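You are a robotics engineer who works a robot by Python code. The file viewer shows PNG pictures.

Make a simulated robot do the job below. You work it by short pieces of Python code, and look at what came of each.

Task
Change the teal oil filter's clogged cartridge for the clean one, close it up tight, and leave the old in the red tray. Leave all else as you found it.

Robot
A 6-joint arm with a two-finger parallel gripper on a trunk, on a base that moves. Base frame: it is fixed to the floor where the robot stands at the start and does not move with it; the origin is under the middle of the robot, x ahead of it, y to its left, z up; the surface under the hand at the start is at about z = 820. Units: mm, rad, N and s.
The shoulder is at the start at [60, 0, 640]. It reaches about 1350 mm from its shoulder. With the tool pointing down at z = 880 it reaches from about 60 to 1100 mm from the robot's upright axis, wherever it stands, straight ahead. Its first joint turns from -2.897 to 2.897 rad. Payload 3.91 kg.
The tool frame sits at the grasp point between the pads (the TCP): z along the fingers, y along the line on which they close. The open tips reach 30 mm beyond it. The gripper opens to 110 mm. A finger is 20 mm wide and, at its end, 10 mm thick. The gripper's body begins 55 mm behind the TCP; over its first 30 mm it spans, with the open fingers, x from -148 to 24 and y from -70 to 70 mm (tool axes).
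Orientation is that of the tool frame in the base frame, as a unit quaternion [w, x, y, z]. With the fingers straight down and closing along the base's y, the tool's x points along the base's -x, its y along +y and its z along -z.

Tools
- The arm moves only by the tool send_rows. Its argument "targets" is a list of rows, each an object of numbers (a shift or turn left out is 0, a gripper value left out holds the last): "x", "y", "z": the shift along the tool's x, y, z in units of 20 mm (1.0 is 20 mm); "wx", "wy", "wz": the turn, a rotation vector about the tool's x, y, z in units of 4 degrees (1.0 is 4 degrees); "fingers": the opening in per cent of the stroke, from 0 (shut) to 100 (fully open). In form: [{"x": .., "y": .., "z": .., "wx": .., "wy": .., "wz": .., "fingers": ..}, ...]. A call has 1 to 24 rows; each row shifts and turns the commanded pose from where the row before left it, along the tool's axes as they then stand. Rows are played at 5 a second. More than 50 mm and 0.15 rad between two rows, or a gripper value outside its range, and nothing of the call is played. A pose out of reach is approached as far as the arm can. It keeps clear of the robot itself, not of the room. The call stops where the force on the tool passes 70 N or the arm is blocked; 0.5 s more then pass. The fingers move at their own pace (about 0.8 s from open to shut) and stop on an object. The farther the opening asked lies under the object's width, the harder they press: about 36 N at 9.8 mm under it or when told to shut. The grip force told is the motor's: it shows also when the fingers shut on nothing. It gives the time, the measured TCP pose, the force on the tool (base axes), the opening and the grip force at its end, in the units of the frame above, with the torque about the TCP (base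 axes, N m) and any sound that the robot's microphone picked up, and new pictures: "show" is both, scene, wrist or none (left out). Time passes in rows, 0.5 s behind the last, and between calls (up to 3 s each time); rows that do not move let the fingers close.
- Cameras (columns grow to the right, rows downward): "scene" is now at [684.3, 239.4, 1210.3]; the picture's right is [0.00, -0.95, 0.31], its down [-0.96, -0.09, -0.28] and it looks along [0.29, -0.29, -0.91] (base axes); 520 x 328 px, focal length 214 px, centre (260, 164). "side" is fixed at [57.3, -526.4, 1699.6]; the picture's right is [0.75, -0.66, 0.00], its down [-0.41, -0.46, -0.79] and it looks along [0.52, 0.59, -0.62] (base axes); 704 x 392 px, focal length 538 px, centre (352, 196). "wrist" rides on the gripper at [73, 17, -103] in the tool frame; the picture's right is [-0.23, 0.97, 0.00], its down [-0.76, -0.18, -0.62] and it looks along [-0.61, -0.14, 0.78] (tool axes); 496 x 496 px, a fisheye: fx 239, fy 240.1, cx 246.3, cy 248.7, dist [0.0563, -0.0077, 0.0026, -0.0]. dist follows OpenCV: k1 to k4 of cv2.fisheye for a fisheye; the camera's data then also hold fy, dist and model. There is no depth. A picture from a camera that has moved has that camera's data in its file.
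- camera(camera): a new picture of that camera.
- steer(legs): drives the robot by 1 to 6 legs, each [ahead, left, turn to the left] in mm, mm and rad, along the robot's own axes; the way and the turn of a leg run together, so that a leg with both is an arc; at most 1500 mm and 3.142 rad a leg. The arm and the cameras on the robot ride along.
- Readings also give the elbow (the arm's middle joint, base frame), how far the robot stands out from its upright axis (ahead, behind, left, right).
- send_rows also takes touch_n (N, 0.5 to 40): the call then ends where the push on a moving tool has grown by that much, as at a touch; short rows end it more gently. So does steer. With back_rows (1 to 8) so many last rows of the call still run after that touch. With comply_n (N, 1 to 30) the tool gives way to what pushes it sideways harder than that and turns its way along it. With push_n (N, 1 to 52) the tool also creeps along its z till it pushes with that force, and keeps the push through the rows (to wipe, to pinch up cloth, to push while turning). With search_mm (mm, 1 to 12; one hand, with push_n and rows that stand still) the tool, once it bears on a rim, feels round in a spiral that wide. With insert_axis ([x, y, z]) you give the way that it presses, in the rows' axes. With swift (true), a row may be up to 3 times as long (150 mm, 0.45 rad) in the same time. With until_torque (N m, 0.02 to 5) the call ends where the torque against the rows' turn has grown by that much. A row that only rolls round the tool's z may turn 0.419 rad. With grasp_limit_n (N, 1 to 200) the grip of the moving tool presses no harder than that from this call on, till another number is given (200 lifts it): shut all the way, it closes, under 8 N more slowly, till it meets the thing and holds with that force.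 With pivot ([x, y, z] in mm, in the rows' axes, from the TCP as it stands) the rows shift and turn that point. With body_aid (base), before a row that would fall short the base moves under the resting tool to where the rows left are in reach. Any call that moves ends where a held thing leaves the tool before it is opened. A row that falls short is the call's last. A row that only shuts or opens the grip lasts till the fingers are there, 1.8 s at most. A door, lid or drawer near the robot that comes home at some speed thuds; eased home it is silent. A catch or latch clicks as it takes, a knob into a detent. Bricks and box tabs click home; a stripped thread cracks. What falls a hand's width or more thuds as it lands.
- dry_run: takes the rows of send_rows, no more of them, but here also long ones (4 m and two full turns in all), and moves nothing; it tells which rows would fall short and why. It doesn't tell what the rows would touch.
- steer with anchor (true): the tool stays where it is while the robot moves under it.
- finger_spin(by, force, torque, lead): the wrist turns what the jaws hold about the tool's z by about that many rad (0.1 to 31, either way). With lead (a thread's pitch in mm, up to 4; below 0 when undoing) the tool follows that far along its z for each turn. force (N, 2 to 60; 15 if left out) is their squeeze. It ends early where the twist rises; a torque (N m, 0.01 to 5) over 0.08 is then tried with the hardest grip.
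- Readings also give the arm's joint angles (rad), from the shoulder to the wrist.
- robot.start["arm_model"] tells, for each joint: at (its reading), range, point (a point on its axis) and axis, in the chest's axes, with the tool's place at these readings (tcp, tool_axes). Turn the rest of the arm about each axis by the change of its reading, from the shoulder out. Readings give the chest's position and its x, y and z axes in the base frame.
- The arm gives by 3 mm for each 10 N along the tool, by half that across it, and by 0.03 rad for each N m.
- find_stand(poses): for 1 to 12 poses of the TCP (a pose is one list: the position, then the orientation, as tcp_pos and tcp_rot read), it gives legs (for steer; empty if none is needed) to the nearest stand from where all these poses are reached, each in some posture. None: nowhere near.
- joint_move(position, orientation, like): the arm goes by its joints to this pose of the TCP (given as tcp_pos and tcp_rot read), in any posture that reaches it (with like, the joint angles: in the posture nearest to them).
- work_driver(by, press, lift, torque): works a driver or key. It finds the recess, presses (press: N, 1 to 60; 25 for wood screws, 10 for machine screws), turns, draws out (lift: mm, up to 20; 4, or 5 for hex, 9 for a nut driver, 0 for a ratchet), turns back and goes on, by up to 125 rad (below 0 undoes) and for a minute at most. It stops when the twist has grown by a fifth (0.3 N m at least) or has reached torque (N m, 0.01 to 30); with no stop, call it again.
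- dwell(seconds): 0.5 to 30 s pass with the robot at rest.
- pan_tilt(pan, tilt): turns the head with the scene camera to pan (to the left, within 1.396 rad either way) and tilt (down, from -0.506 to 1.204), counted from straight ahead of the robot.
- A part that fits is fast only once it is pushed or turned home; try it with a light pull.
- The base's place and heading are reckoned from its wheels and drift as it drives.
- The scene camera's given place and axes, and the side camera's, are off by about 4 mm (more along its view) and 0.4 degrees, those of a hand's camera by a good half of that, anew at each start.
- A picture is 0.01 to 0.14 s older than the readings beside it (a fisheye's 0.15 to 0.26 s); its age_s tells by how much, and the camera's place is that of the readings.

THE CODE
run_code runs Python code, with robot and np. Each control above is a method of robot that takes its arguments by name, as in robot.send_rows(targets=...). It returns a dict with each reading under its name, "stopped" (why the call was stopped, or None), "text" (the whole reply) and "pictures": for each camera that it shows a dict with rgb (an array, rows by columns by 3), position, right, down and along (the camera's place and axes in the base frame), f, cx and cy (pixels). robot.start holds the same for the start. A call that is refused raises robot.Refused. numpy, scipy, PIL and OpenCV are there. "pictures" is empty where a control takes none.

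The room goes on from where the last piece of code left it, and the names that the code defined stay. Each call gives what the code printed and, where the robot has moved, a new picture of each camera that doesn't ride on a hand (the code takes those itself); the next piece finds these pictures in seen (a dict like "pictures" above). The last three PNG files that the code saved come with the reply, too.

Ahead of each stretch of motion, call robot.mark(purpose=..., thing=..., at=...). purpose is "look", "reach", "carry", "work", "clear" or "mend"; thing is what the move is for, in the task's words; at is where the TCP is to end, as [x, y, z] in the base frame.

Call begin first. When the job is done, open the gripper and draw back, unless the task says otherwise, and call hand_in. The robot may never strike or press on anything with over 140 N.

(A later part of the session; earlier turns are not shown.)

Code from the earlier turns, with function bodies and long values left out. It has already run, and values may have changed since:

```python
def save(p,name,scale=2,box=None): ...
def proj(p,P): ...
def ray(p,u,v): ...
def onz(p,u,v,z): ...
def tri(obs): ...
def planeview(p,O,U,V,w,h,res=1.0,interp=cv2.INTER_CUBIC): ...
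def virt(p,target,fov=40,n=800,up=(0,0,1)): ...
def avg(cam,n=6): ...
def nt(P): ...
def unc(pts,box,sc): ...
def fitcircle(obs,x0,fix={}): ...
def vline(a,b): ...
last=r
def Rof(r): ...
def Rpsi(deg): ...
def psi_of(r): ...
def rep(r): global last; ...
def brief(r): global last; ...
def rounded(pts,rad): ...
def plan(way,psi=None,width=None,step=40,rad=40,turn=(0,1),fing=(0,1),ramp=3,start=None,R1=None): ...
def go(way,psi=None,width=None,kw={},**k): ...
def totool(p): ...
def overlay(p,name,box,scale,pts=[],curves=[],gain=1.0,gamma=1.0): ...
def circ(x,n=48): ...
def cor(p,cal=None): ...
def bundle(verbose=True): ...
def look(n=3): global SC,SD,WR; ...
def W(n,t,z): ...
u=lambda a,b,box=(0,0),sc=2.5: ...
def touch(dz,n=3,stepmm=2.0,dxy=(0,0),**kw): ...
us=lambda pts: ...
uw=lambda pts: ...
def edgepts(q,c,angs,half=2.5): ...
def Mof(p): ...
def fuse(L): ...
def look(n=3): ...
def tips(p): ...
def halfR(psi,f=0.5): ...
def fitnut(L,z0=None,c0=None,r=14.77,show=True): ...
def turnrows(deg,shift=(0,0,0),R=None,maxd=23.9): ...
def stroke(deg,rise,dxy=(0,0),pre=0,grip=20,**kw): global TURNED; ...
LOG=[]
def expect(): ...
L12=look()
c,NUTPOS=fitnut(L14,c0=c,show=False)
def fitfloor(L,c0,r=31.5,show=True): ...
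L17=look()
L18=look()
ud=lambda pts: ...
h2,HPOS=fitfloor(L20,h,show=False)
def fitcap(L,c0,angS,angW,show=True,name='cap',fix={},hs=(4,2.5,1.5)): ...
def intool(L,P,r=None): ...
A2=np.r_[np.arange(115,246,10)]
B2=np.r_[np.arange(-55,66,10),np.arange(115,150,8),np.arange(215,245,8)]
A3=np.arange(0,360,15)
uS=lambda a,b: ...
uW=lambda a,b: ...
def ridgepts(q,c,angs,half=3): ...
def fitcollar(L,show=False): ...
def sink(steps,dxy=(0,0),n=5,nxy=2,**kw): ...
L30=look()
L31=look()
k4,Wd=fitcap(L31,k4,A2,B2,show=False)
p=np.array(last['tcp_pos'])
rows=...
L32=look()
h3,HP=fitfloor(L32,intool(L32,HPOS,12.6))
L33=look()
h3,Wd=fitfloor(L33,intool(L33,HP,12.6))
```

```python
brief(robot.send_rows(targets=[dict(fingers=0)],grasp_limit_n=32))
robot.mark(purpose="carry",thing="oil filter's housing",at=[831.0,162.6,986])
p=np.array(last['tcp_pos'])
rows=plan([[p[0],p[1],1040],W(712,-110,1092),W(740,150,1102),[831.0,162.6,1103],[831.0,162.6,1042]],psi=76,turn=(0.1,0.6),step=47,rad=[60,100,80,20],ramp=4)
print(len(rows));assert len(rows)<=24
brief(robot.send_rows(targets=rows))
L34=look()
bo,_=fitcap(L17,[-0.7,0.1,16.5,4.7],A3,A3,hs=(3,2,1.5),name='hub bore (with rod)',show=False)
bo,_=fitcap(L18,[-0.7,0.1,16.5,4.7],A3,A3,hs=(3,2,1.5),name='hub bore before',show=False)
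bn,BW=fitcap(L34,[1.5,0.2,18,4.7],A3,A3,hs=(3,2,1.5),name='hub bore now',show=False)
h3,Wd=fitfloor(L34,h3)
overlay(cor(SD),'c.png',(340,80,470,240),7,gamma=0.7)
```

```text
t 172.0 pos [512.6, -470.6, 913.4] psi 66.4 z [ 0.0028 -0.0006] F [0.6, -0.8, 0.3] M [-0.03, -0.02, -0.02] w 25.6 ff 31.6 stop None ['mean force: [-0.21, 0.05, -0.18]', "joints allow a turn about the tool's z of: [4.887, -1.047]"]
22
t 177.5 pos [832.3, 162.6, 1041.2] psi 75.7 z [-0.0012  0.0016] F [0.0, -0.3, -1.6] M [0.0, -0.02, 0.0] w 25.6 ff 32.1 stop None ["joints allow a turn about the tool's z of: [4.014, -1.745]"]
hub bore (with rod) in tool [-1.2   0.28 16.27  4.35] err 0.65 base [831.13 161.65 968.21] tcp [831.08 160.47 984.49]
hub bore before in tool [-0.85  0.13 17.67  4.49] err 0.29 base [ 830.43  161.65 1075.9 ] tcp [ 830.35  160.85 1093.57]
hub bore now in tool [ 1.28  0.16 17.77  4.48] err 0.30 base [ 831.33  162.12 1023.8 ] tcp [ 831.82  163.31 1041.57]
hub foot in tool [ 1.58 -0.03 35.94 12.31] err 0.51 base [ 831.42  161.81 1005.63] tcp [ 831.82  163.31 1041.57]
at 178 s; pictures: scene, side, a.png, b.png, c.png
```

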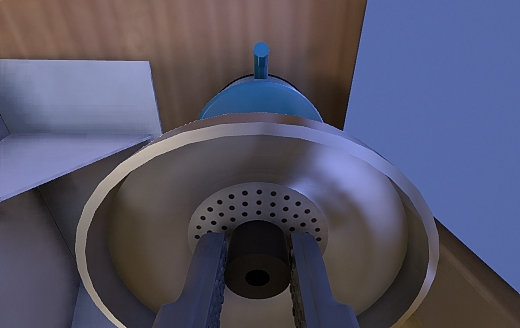

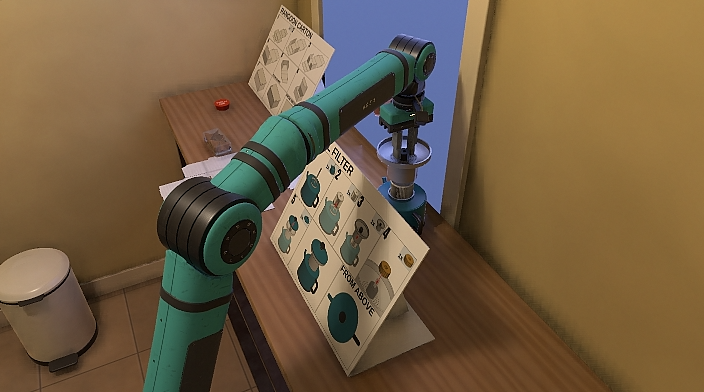

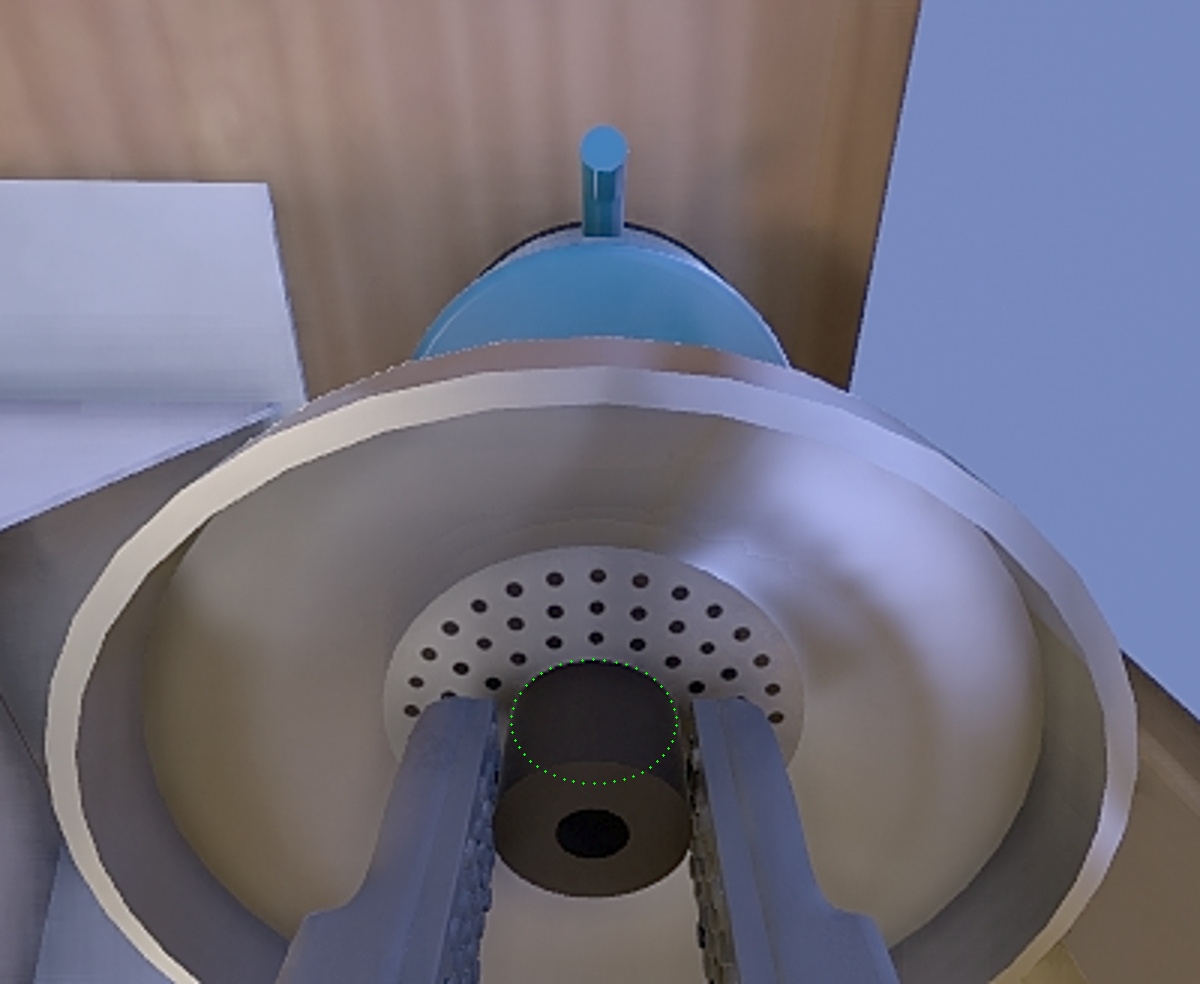

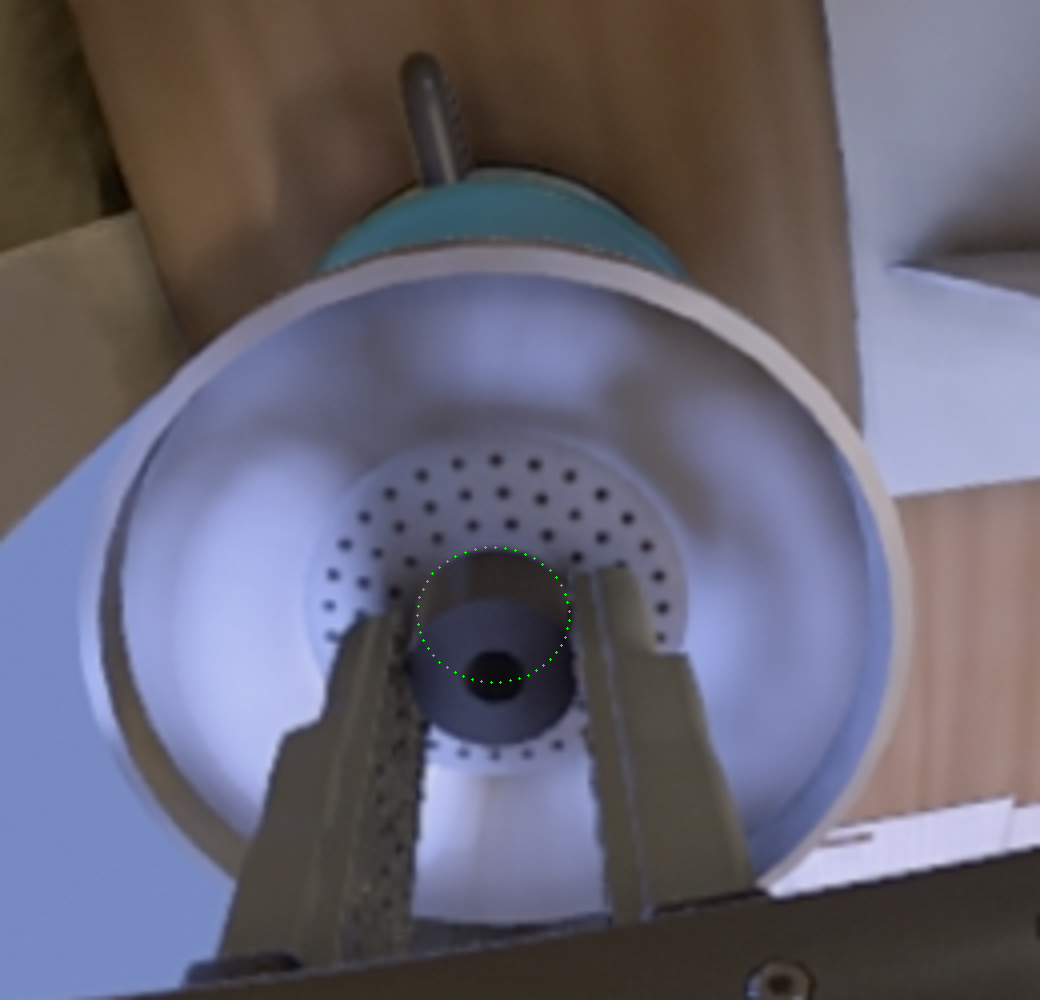

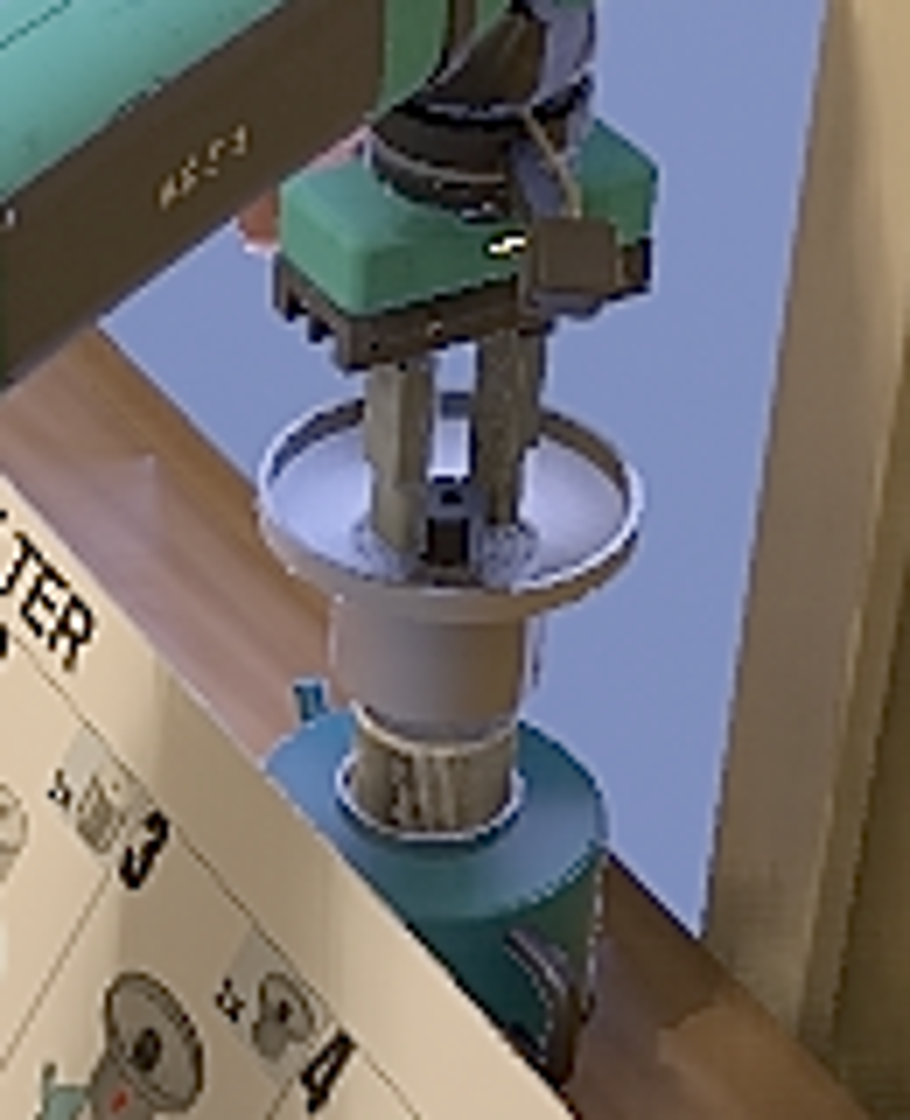

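```python
r=sink([4]*3+[2.5]*6+[4]*4+[2.4]*9,(-0.7,-0.4),5)
L35=look()
h3,Wd=fitfloor(L35,h3)
a=np.hstack([L17[2]['rgb'][140:230,360:450],SD['rgb'][140:230,360:450]])
save((255*(a/255.)**0.7).astype(np.uint8),'c.png',8)
```

```text
t 182.3 pos [830.9, 162.5, 984.8] psi 75.7 z [0.0016 0.0012] F [0.1, 0.1, -1.6] M [-0.05, 0.0, 0.01] w 25.6 ff 32.0 stop stopped in row 22: the force on the tool changed by as much as was asked; the commanded pose now lies on the row's line, as far along as the tool got ["joints allow a turn about the tool's z of: [4.014, -1.745]", "stopped in row 22: the force on the tool changed by as much as was asked; the commanded pose now lies on the row's line, as far along as the tool got"]
hub foot in tool [ 1.56 -0.01 35.77 12.39] err 0.28 base [830.24 160.68 948.64] tcp [830.6  162.13 984.41]
at 182 s; pictures: scene, side, a.png, b.png, c.png
```

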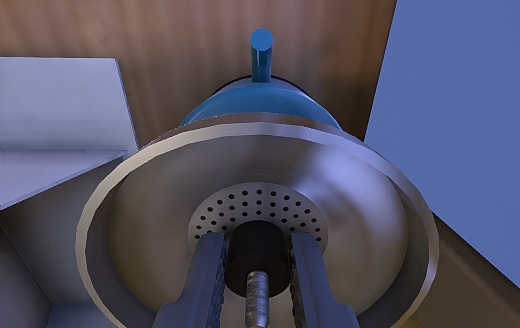

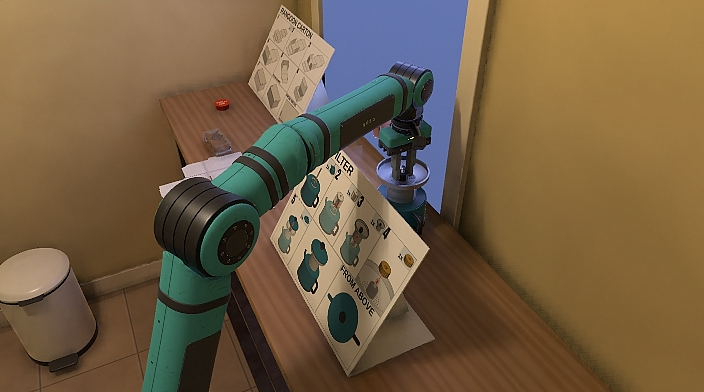

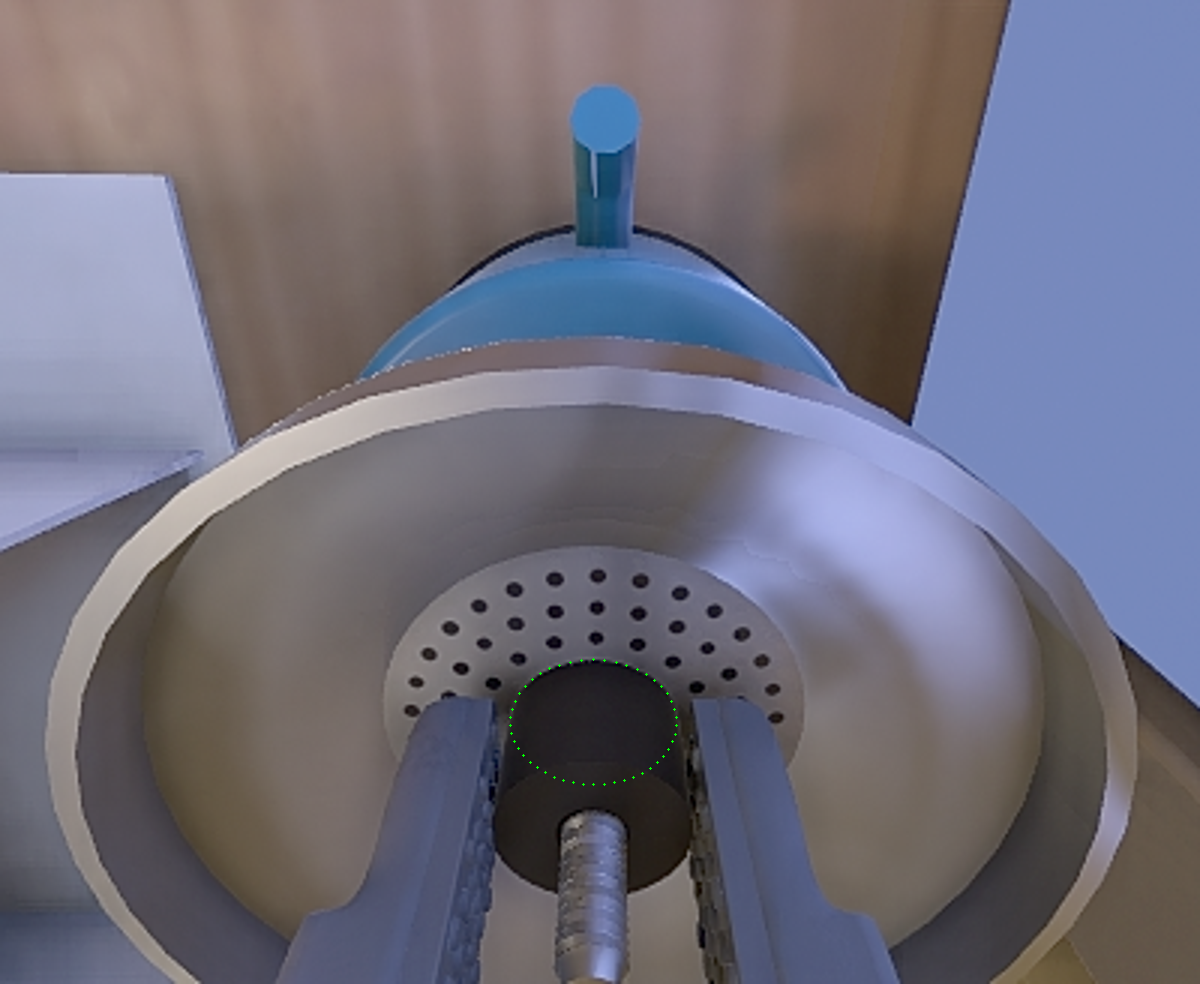

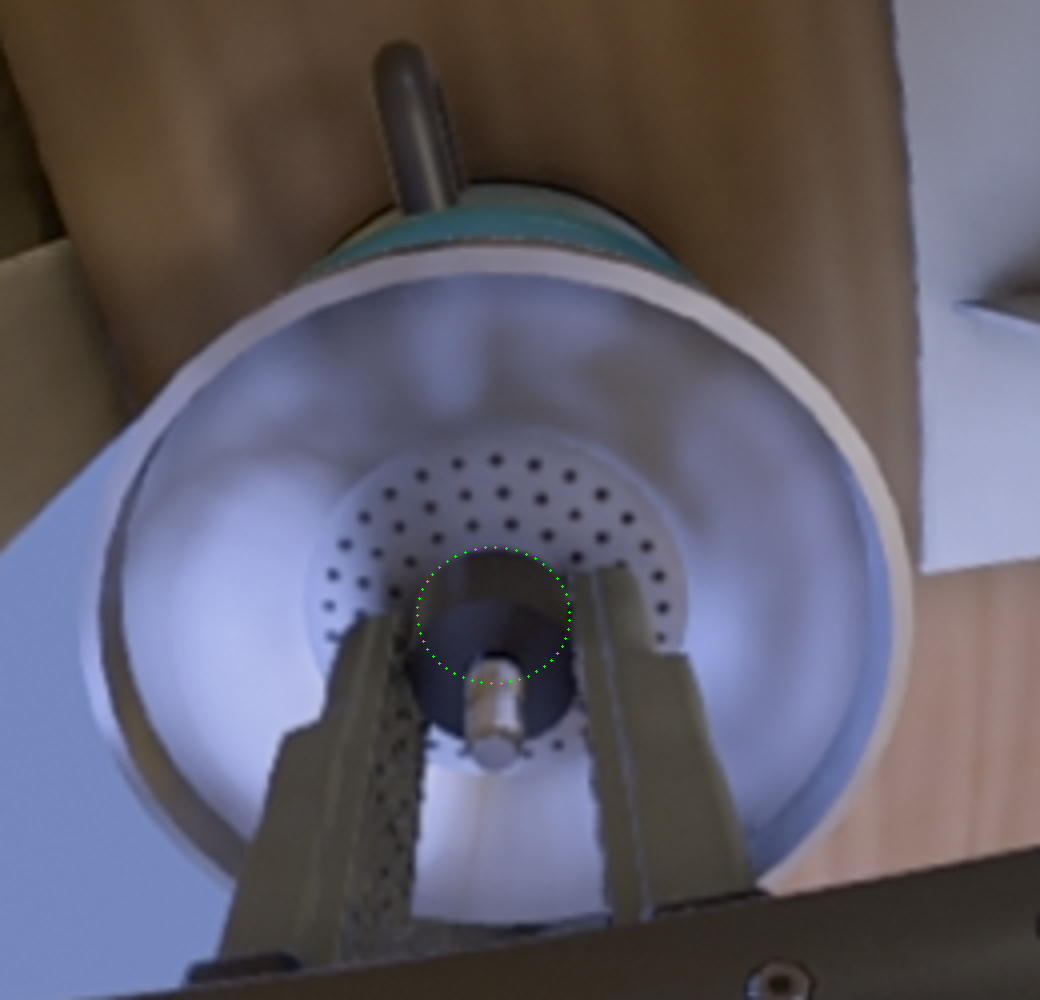

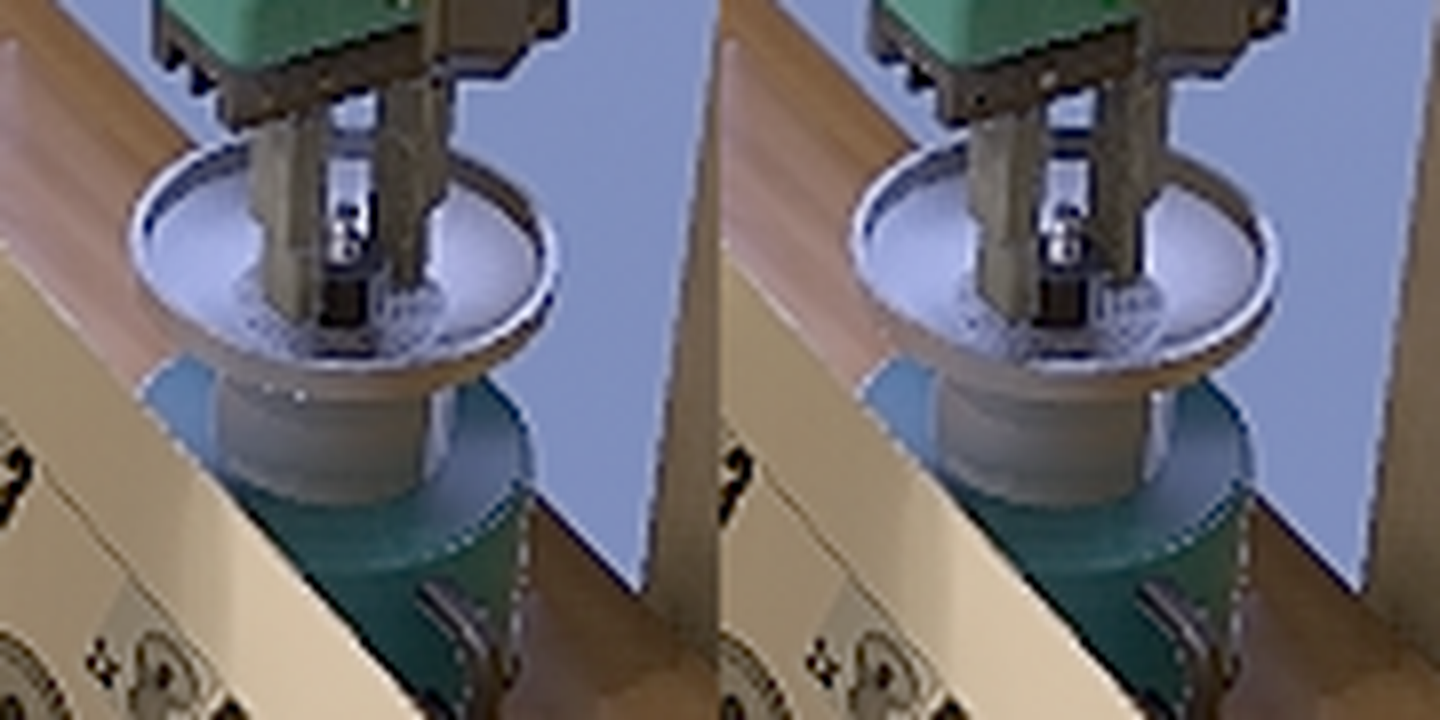

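```python
robot.mark(purpose="clear",thing="oil filter's housing",at=[830.8,162.3,1050])
brief(robot.send_rows(targets=[dict(fingers=40/1.1)]))
robot.mark(purpose="reach",thing="oil filter's brass nut",at=[585.2,-372.6,864.3])
p=np.array(last['tcp_pos'])
rows=plan([[p[0],p[1],1068],W(735,100,1065),W(700,-110,1040),[585.2,-372.6,965],[585.2,-372.6,895]],psi=72,width=45,fing=(0.3,1),turn=(0.4,0.9),step=48,rad=[35,80,90,50])
print(len(rows));assert len(rows)<=24
brief(robot.send_rows(targets=rows))
L36=look()
nb,NP=fitcap(L36,intool(L36,NUTPOS,4.3),A3,A3,hs=(4,2.5,1.5),name='nut bore')
```

```text
t 182.9 pos [830.6, 162.5, 984.5] psi 75.7 z [-0.0012  0.0016] F [-0.2, -0.1, -0.1] M [0.0, 0.01, -0.04] w 40.5 ff 0.2 stop None ['mean force: [0.2, 0.14, -0.24]', "joints allow a turn about the tool's z of: [4.014, -1.745]"]
18
t 187.9 pos [586.4, -375.4, 897.0] psi 72.2 z [ 0.0007 -0.0044] F [0.2, -0.4, -0.2] M [0.02, 0.0, 0.02] w 45.4 ff 0.0 stop None ["joints allow a turn about the tool's z of: [4.887, -1.047]"]
nut bore in tool [-1.    2.86 52.9   4.1 ] err 0.21 base [ 584.66 -373.43  844.41] tcp [ 587.08 -375.03  897.31]
at 188 s; pictures: scene, side, a.png, b.png
```

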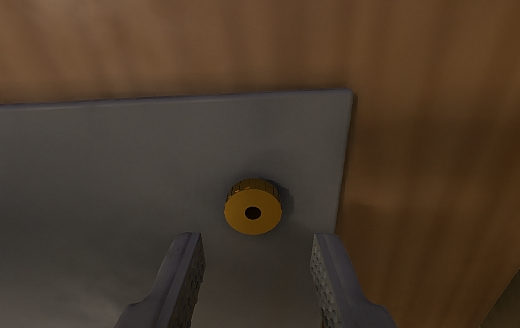

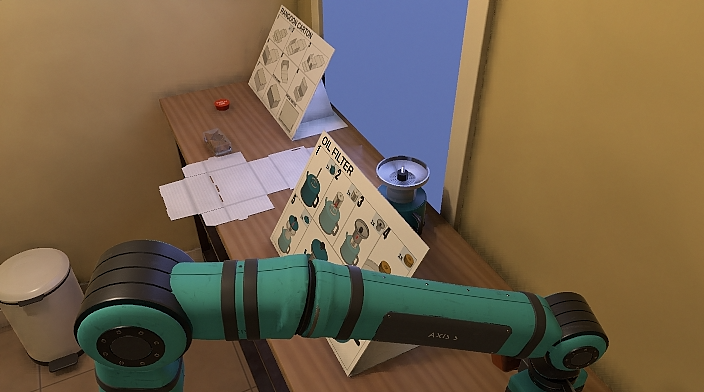

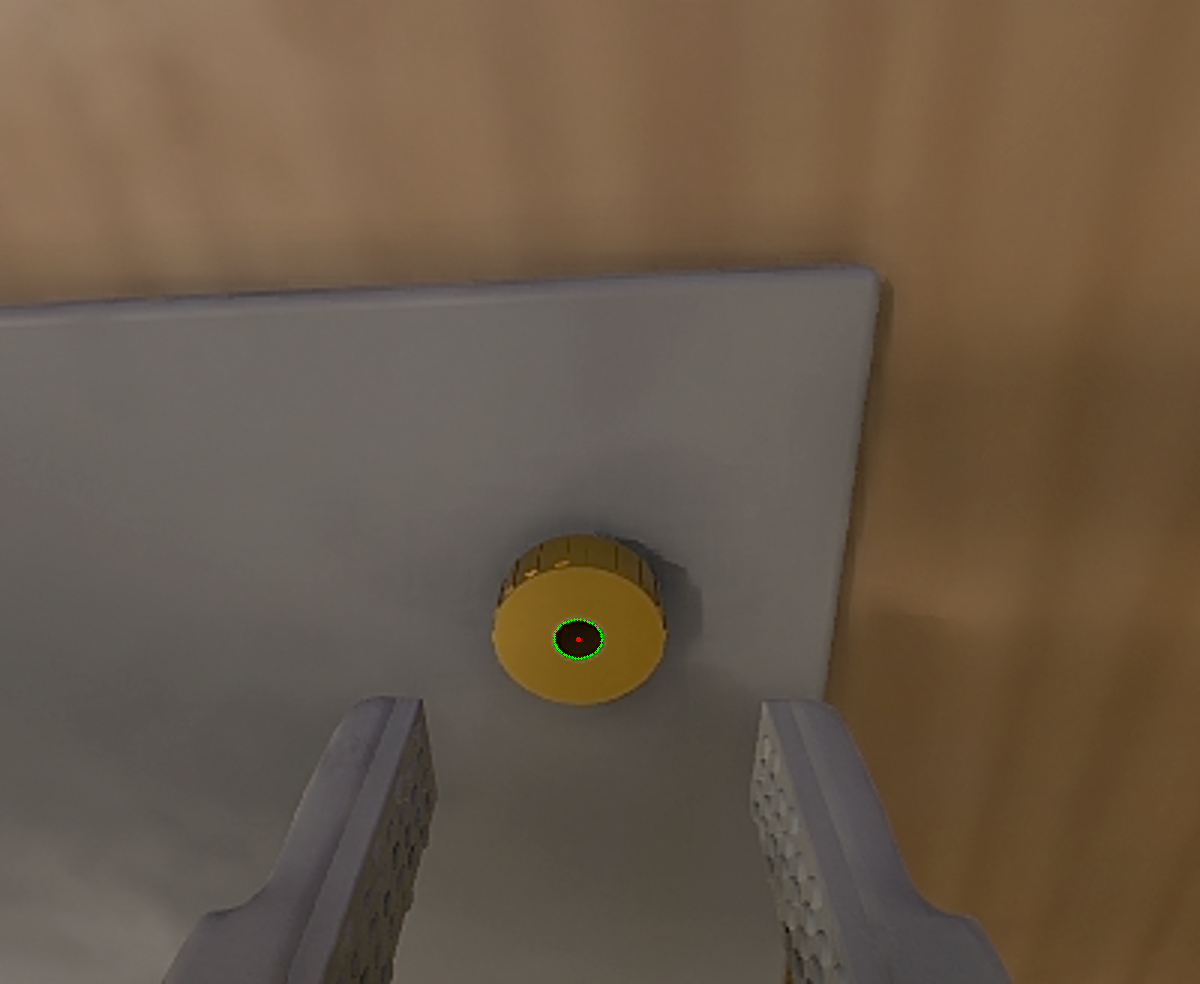

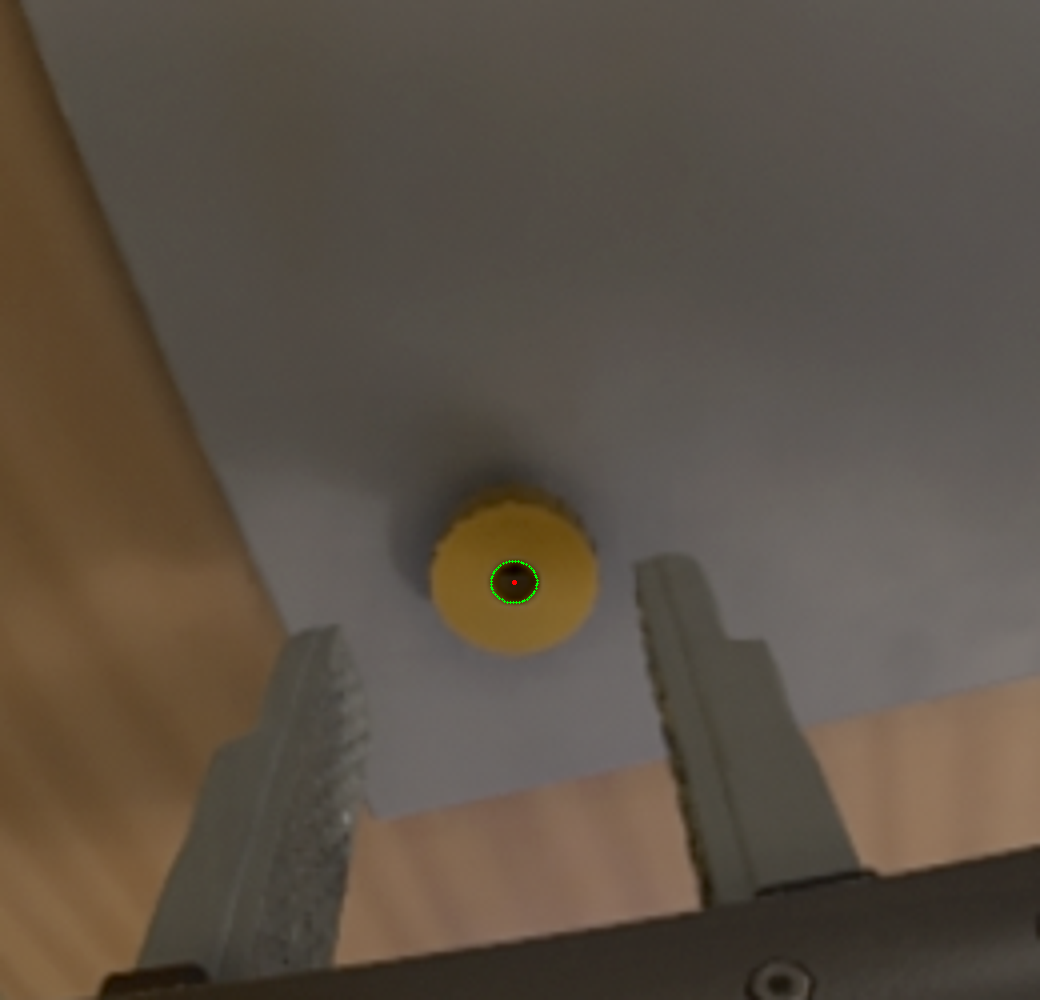

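```python
go([[NP[0],NP[1],880],[NP[0],NP[1],864.8]],R1=halfR(72),step=11,rad=8,ramp=2,start=SC['tcp'])
L37=look()
nb,Wd=fitcap(L37,intool(L37,NP,4.1),A3,A3,hs=(4,2.5,1.5),name='nut bore',show=False)
for nm,L in (('free',L12),):
    fitcap(L,[0,0,21,4.1],A3,A3,hs=(4,2.5,1.5),name='nut bore '+nm,show=False)
fitcap(LOG[-1][2],[0,0,21,4.1],A3,A3,hs=(1.5,1.5),name='nut bore on rod',show=False)
```

```text
t 189.4 pos [586.0, -372.7, 864.1] psi 72.2 z [ 0.0007 -0.0044] F [0.0, -0.8, 0.3] M [-0.01, 0.02, 0.0] w 45.4 ff 0.1 stop None ["joints allow a turn about the tool's z of: [4.887, -1.047]"]
nut bore in tool [ 0.61  0.35 20.13  4.09] err 0.30 base [ 584.89 -373.02  843.88] tcp [ 585.41 -372.47  864.01]
nut bore free in tool [-0.19 -0.21 20.5   3.79] err 0.81 base [ 831.35  161.52 1008.56] tcp [ 831.45  161.37 1029.07]
nut bore on rod in tool [ 0.15  0.2  20.91  4.14] err 0.57 base [830.45 161.06 986.99] tcp [ 830.52  161.45 1007.9 ]
at 189 s; pictures: scene, side
```

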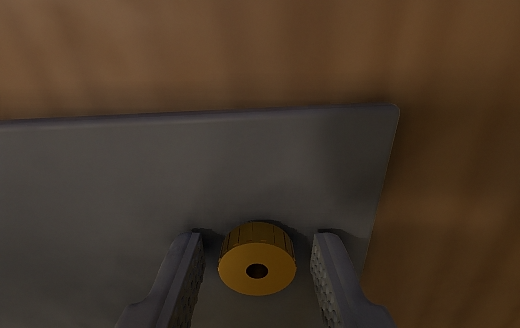

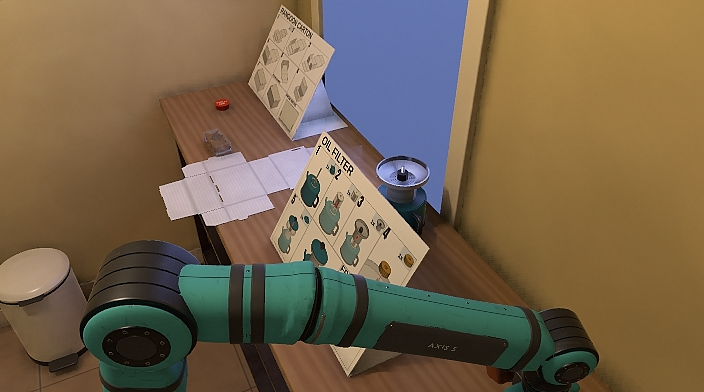

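```python
brief(robot.send_rows(targets=[dict(fingers=0)],grasp_limit_n=25))
robot.mark(purpose="carry",thing="oil filter's brass nut",at=[830.5,161.4,1006])
p=np.array(last['tcp_pos'])
rows=plan([[p[0],p[1],965],W(715,-110,1045),W(752,100,1062),[830.4,161.5,1060],[830.4,161.5,1028]],psi=139,turn=(0.48,0.97),step=46,rad=[50,90,80,25])
print(len(rows));assert len(rows)<=24
brief(robot.send_rows(targets=rows))
L38=look()
nb,Wd=fitcap(L38,[0.6,0.2,20.1,4.1],A3,A3,hs=(2,1.5),name='nut bore',show=False)
h4,HW=fitfloor(L38,intool(L38,[830.6,161.2,949],12.5))
fitfloor(L12,intool(L12,[830.6,161.2,949],12.5),show=False)
fitfloor(LOG[-1][2],intool(LOG[-1][2],[830.6,161.2,949],12.5),show=False)
```

```text
t 190.8 pos [586.4, -372.5, 864.2] psi 71.9 z [-0.0028  0.0004] F [0.5, -0.2, 0.1] M [-0.03, 0.02, -0.01] w 28.5 ff 20.7 stop None ['mean force: [-0.03, -0.05, -0.22]', "joints allow a turn about the tool's z of: [4.887, -1.047]"]
20
t 196.0 pos [826.7, 162.2, 1027.0] psi 138.9 z [ 0.0049 -0.004 ] F [0.1, 0.2, -1.8] M [0.03, -0.01, 0.0] w 28.5 ff 20.9 stop None ["joints allow a turn about the tool's z of: [5.236, -0.698]"]
nut bore in tool [-0.12  0.12 19.43  3.95] err 0.70 base [ 827.24  162.47 1008.73] tcp [ 827.35  162.58 1028.16]
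hub foot in tool [ 3.36 -0.16 80.15 12.35] err 0.92 base [830.22 160.12 948.03] tcp [ 827.35  162.58 1028.16]
hub foot in tool [-0.58 -0.76 80.04 12.48] err 0.41 base [831.14 161.82 949.02] tcp [ 831.45  161.37 1029.07]
hub foot in tool [ 0.3  -0.84 58.6  12.53] err 0.59 base [831.09 161.54 949.3 ] tcp [ 830.52  161.45 1007.9 ]
at 196 s; pictures: scene, side, a.png, b.png
```

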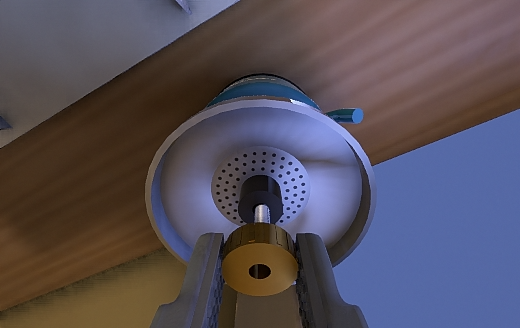

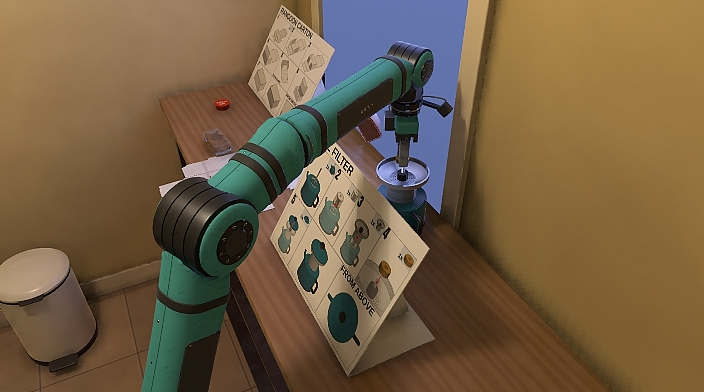

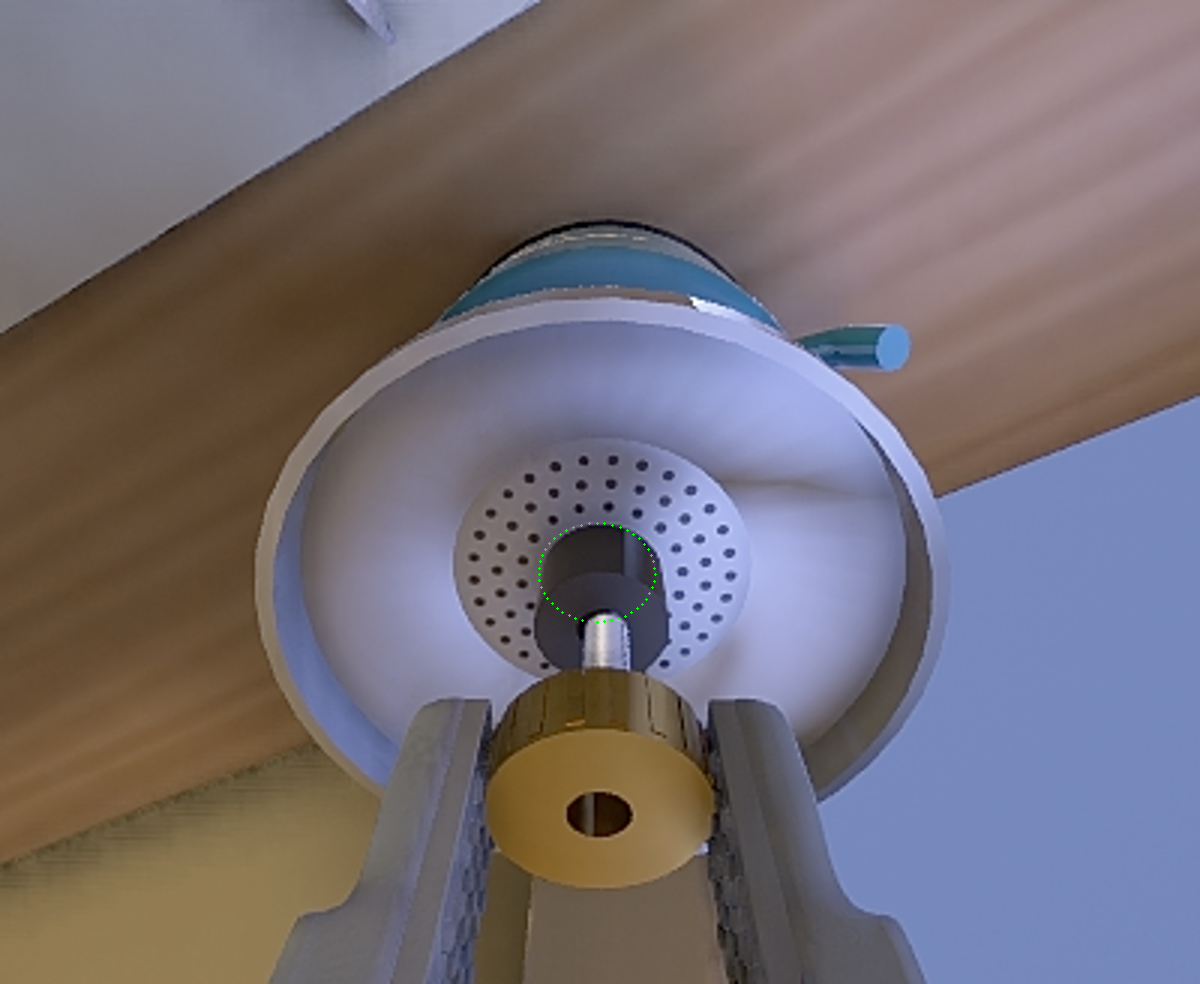

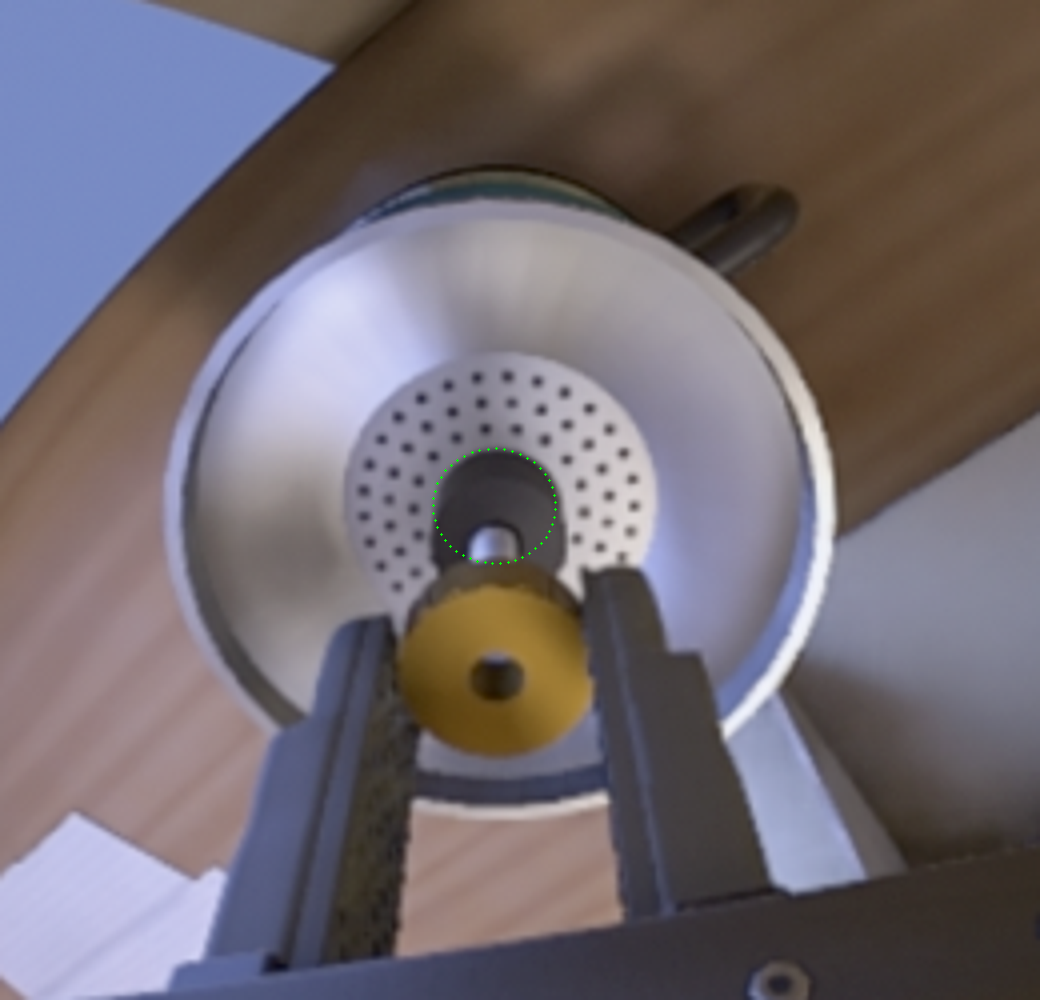

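```python
go([[830.4,161.2,1020]],step=4,ramp=1.5,start=SC['tcp'])
L39=look()
nb,Wd=fitcap(L39,[0.3,0.1,20,4.1],A3,A3,hs=(1.5,1.5),name='nut bore',show=False)
h4,HW=fitfloor(L39,intool(L39,[830.4,160.6,949],12.5),show=False)
ax=np.array([[nb[0],nb[1],z] for z in np.arange(20,56,3.)])
overlay(totool(cor(SC)),'a.png',(200,160,320,305),7,ax,[circ([nb[0],nb[1],SC['tcp'][2]-967,4.0],24)],gamma=0.7)
overlay(totool(cor(WR)),'b.png',(200,150,290,250),10,ax,[circ([nb[0],nb[1],SC['tcp'][2]-967,4.0],24)],gamma=0.7)
```

```text
t 197.1 pos [830.4, 161.0, 1019.1] psi 138.9 z [ 0.0035 -0.0077] F [-0.6, 0.2, -0.9] M [-0.01, -0.02, 0.0] w 28.5 ff 21.1 stop None ["joints allow a turn about the tool's z of: [5.236, -0.698]"]
nut bore in tool [-0.23  0.2  19.5   3.93] err 0.55 base [ 830.42  160.43 1000.45] tcp [ 830.67  160.56 1019.95]
hub foot in tool [-0.26 -0.19 70.88 12.58] err 0.40 base [830.78 160.42 949.07] tcp [ 830.67  160.56 1019.95]
at 197 s; pictures: scene, side, a.png, b.png
```

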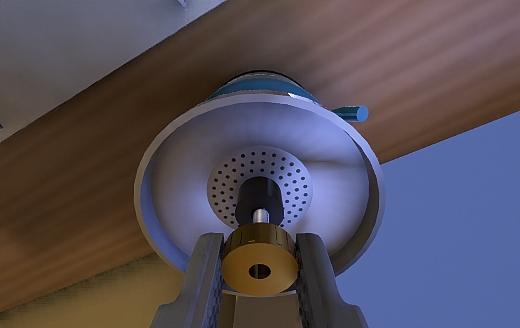

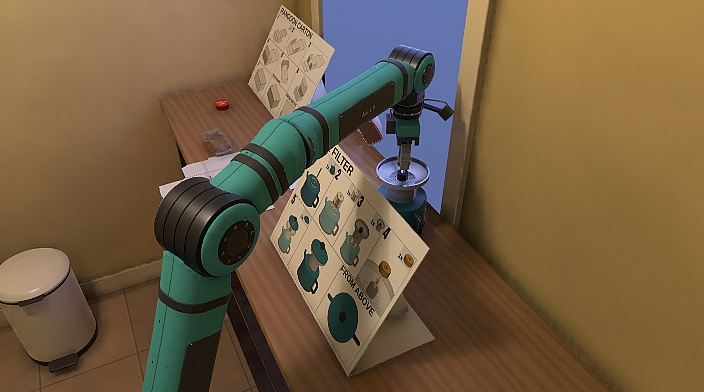

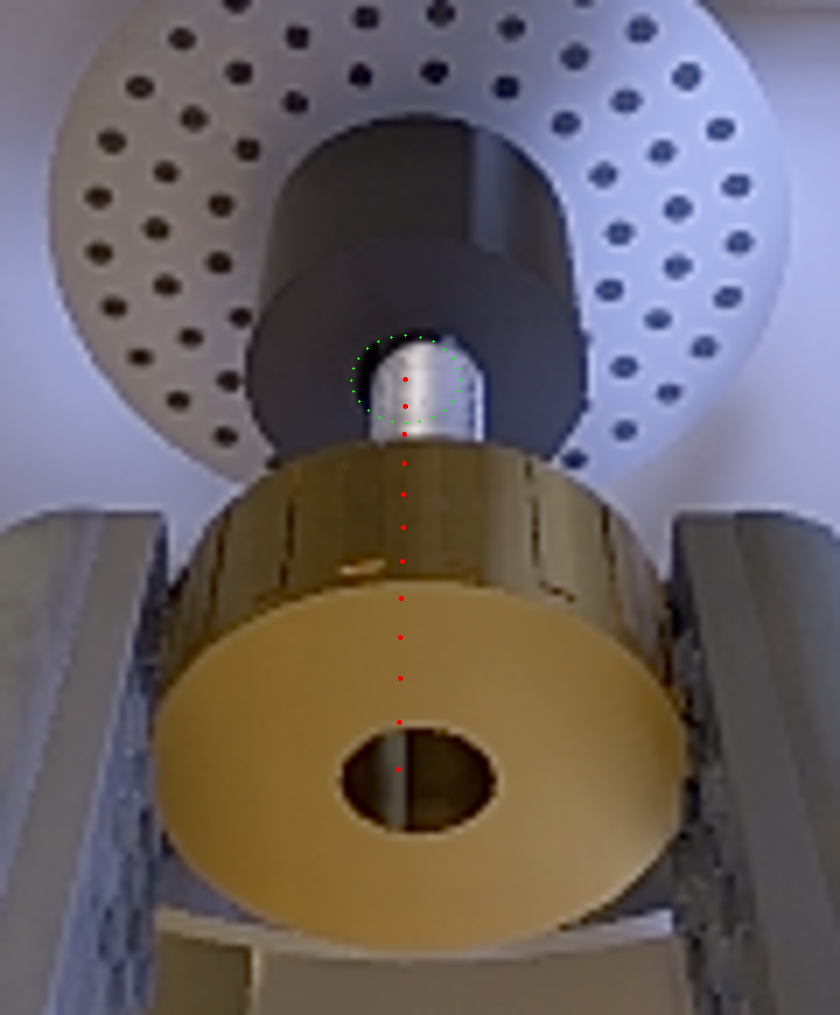

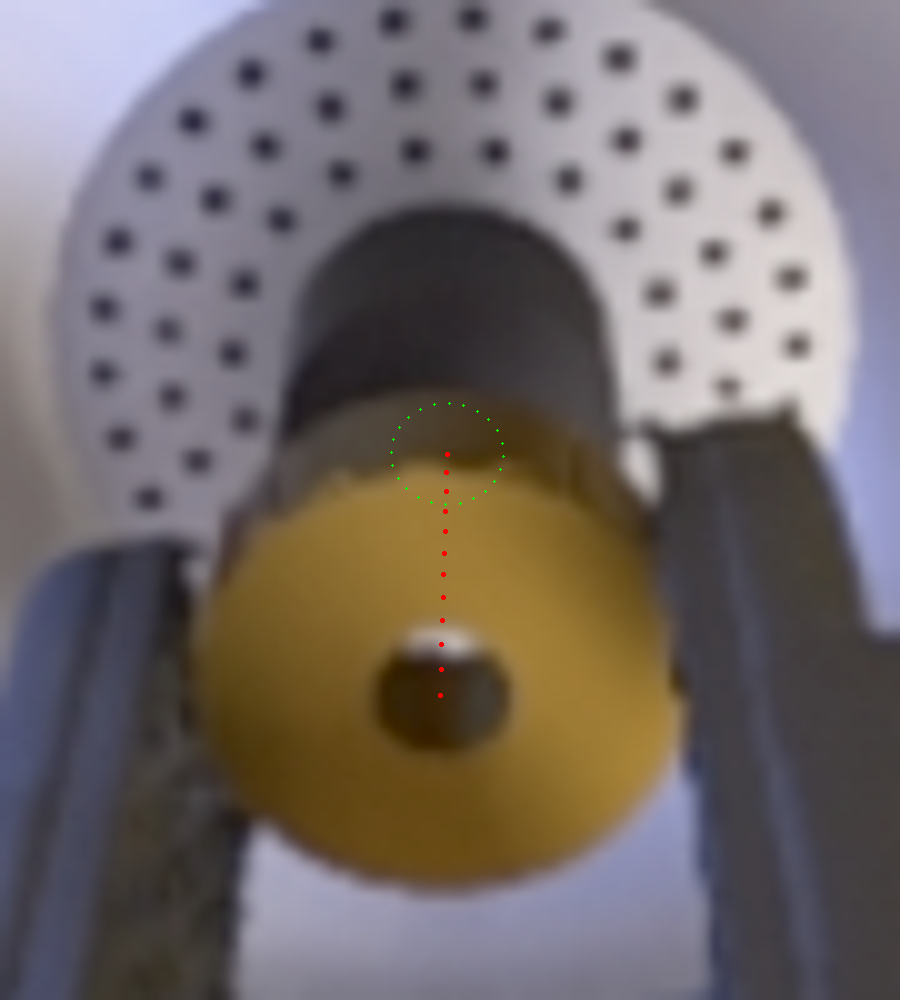

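```python
r=sink([1.6]*12,(0,0),4)
L40=look();c,Wd=fitnut(L40,c0=[0.3,0,20,14.77])
```

```text
t 199.7 pos [830.7, 161.5, 1003.8] psi 138.9 z [ 0.0023 -0.0052] F [0.8, 3.5, -1.9] M [0.04, -0.01, -0.01] w 28.5 ff 20.3 stop stopped in row 11: the force on the tool changed by as much as was asked; the commanded pose now lies on the row's line, as far along as the tool got ["joints allow a turn about the tool's z of: [5.236, -0.698]", "stopped in row 11: the force on the tool changed by as much as was asked; the commanded pose now lies on the row's line, as far along as the tool got"]
nut top in tool [-0.05 -0.38 20.07 14.77] err 0.65 base [831.36 161.66 984.72] tcp [ 831.1   161.42 1004.79]
at 200 s; pictures: scene, side, a.png, b.png
```

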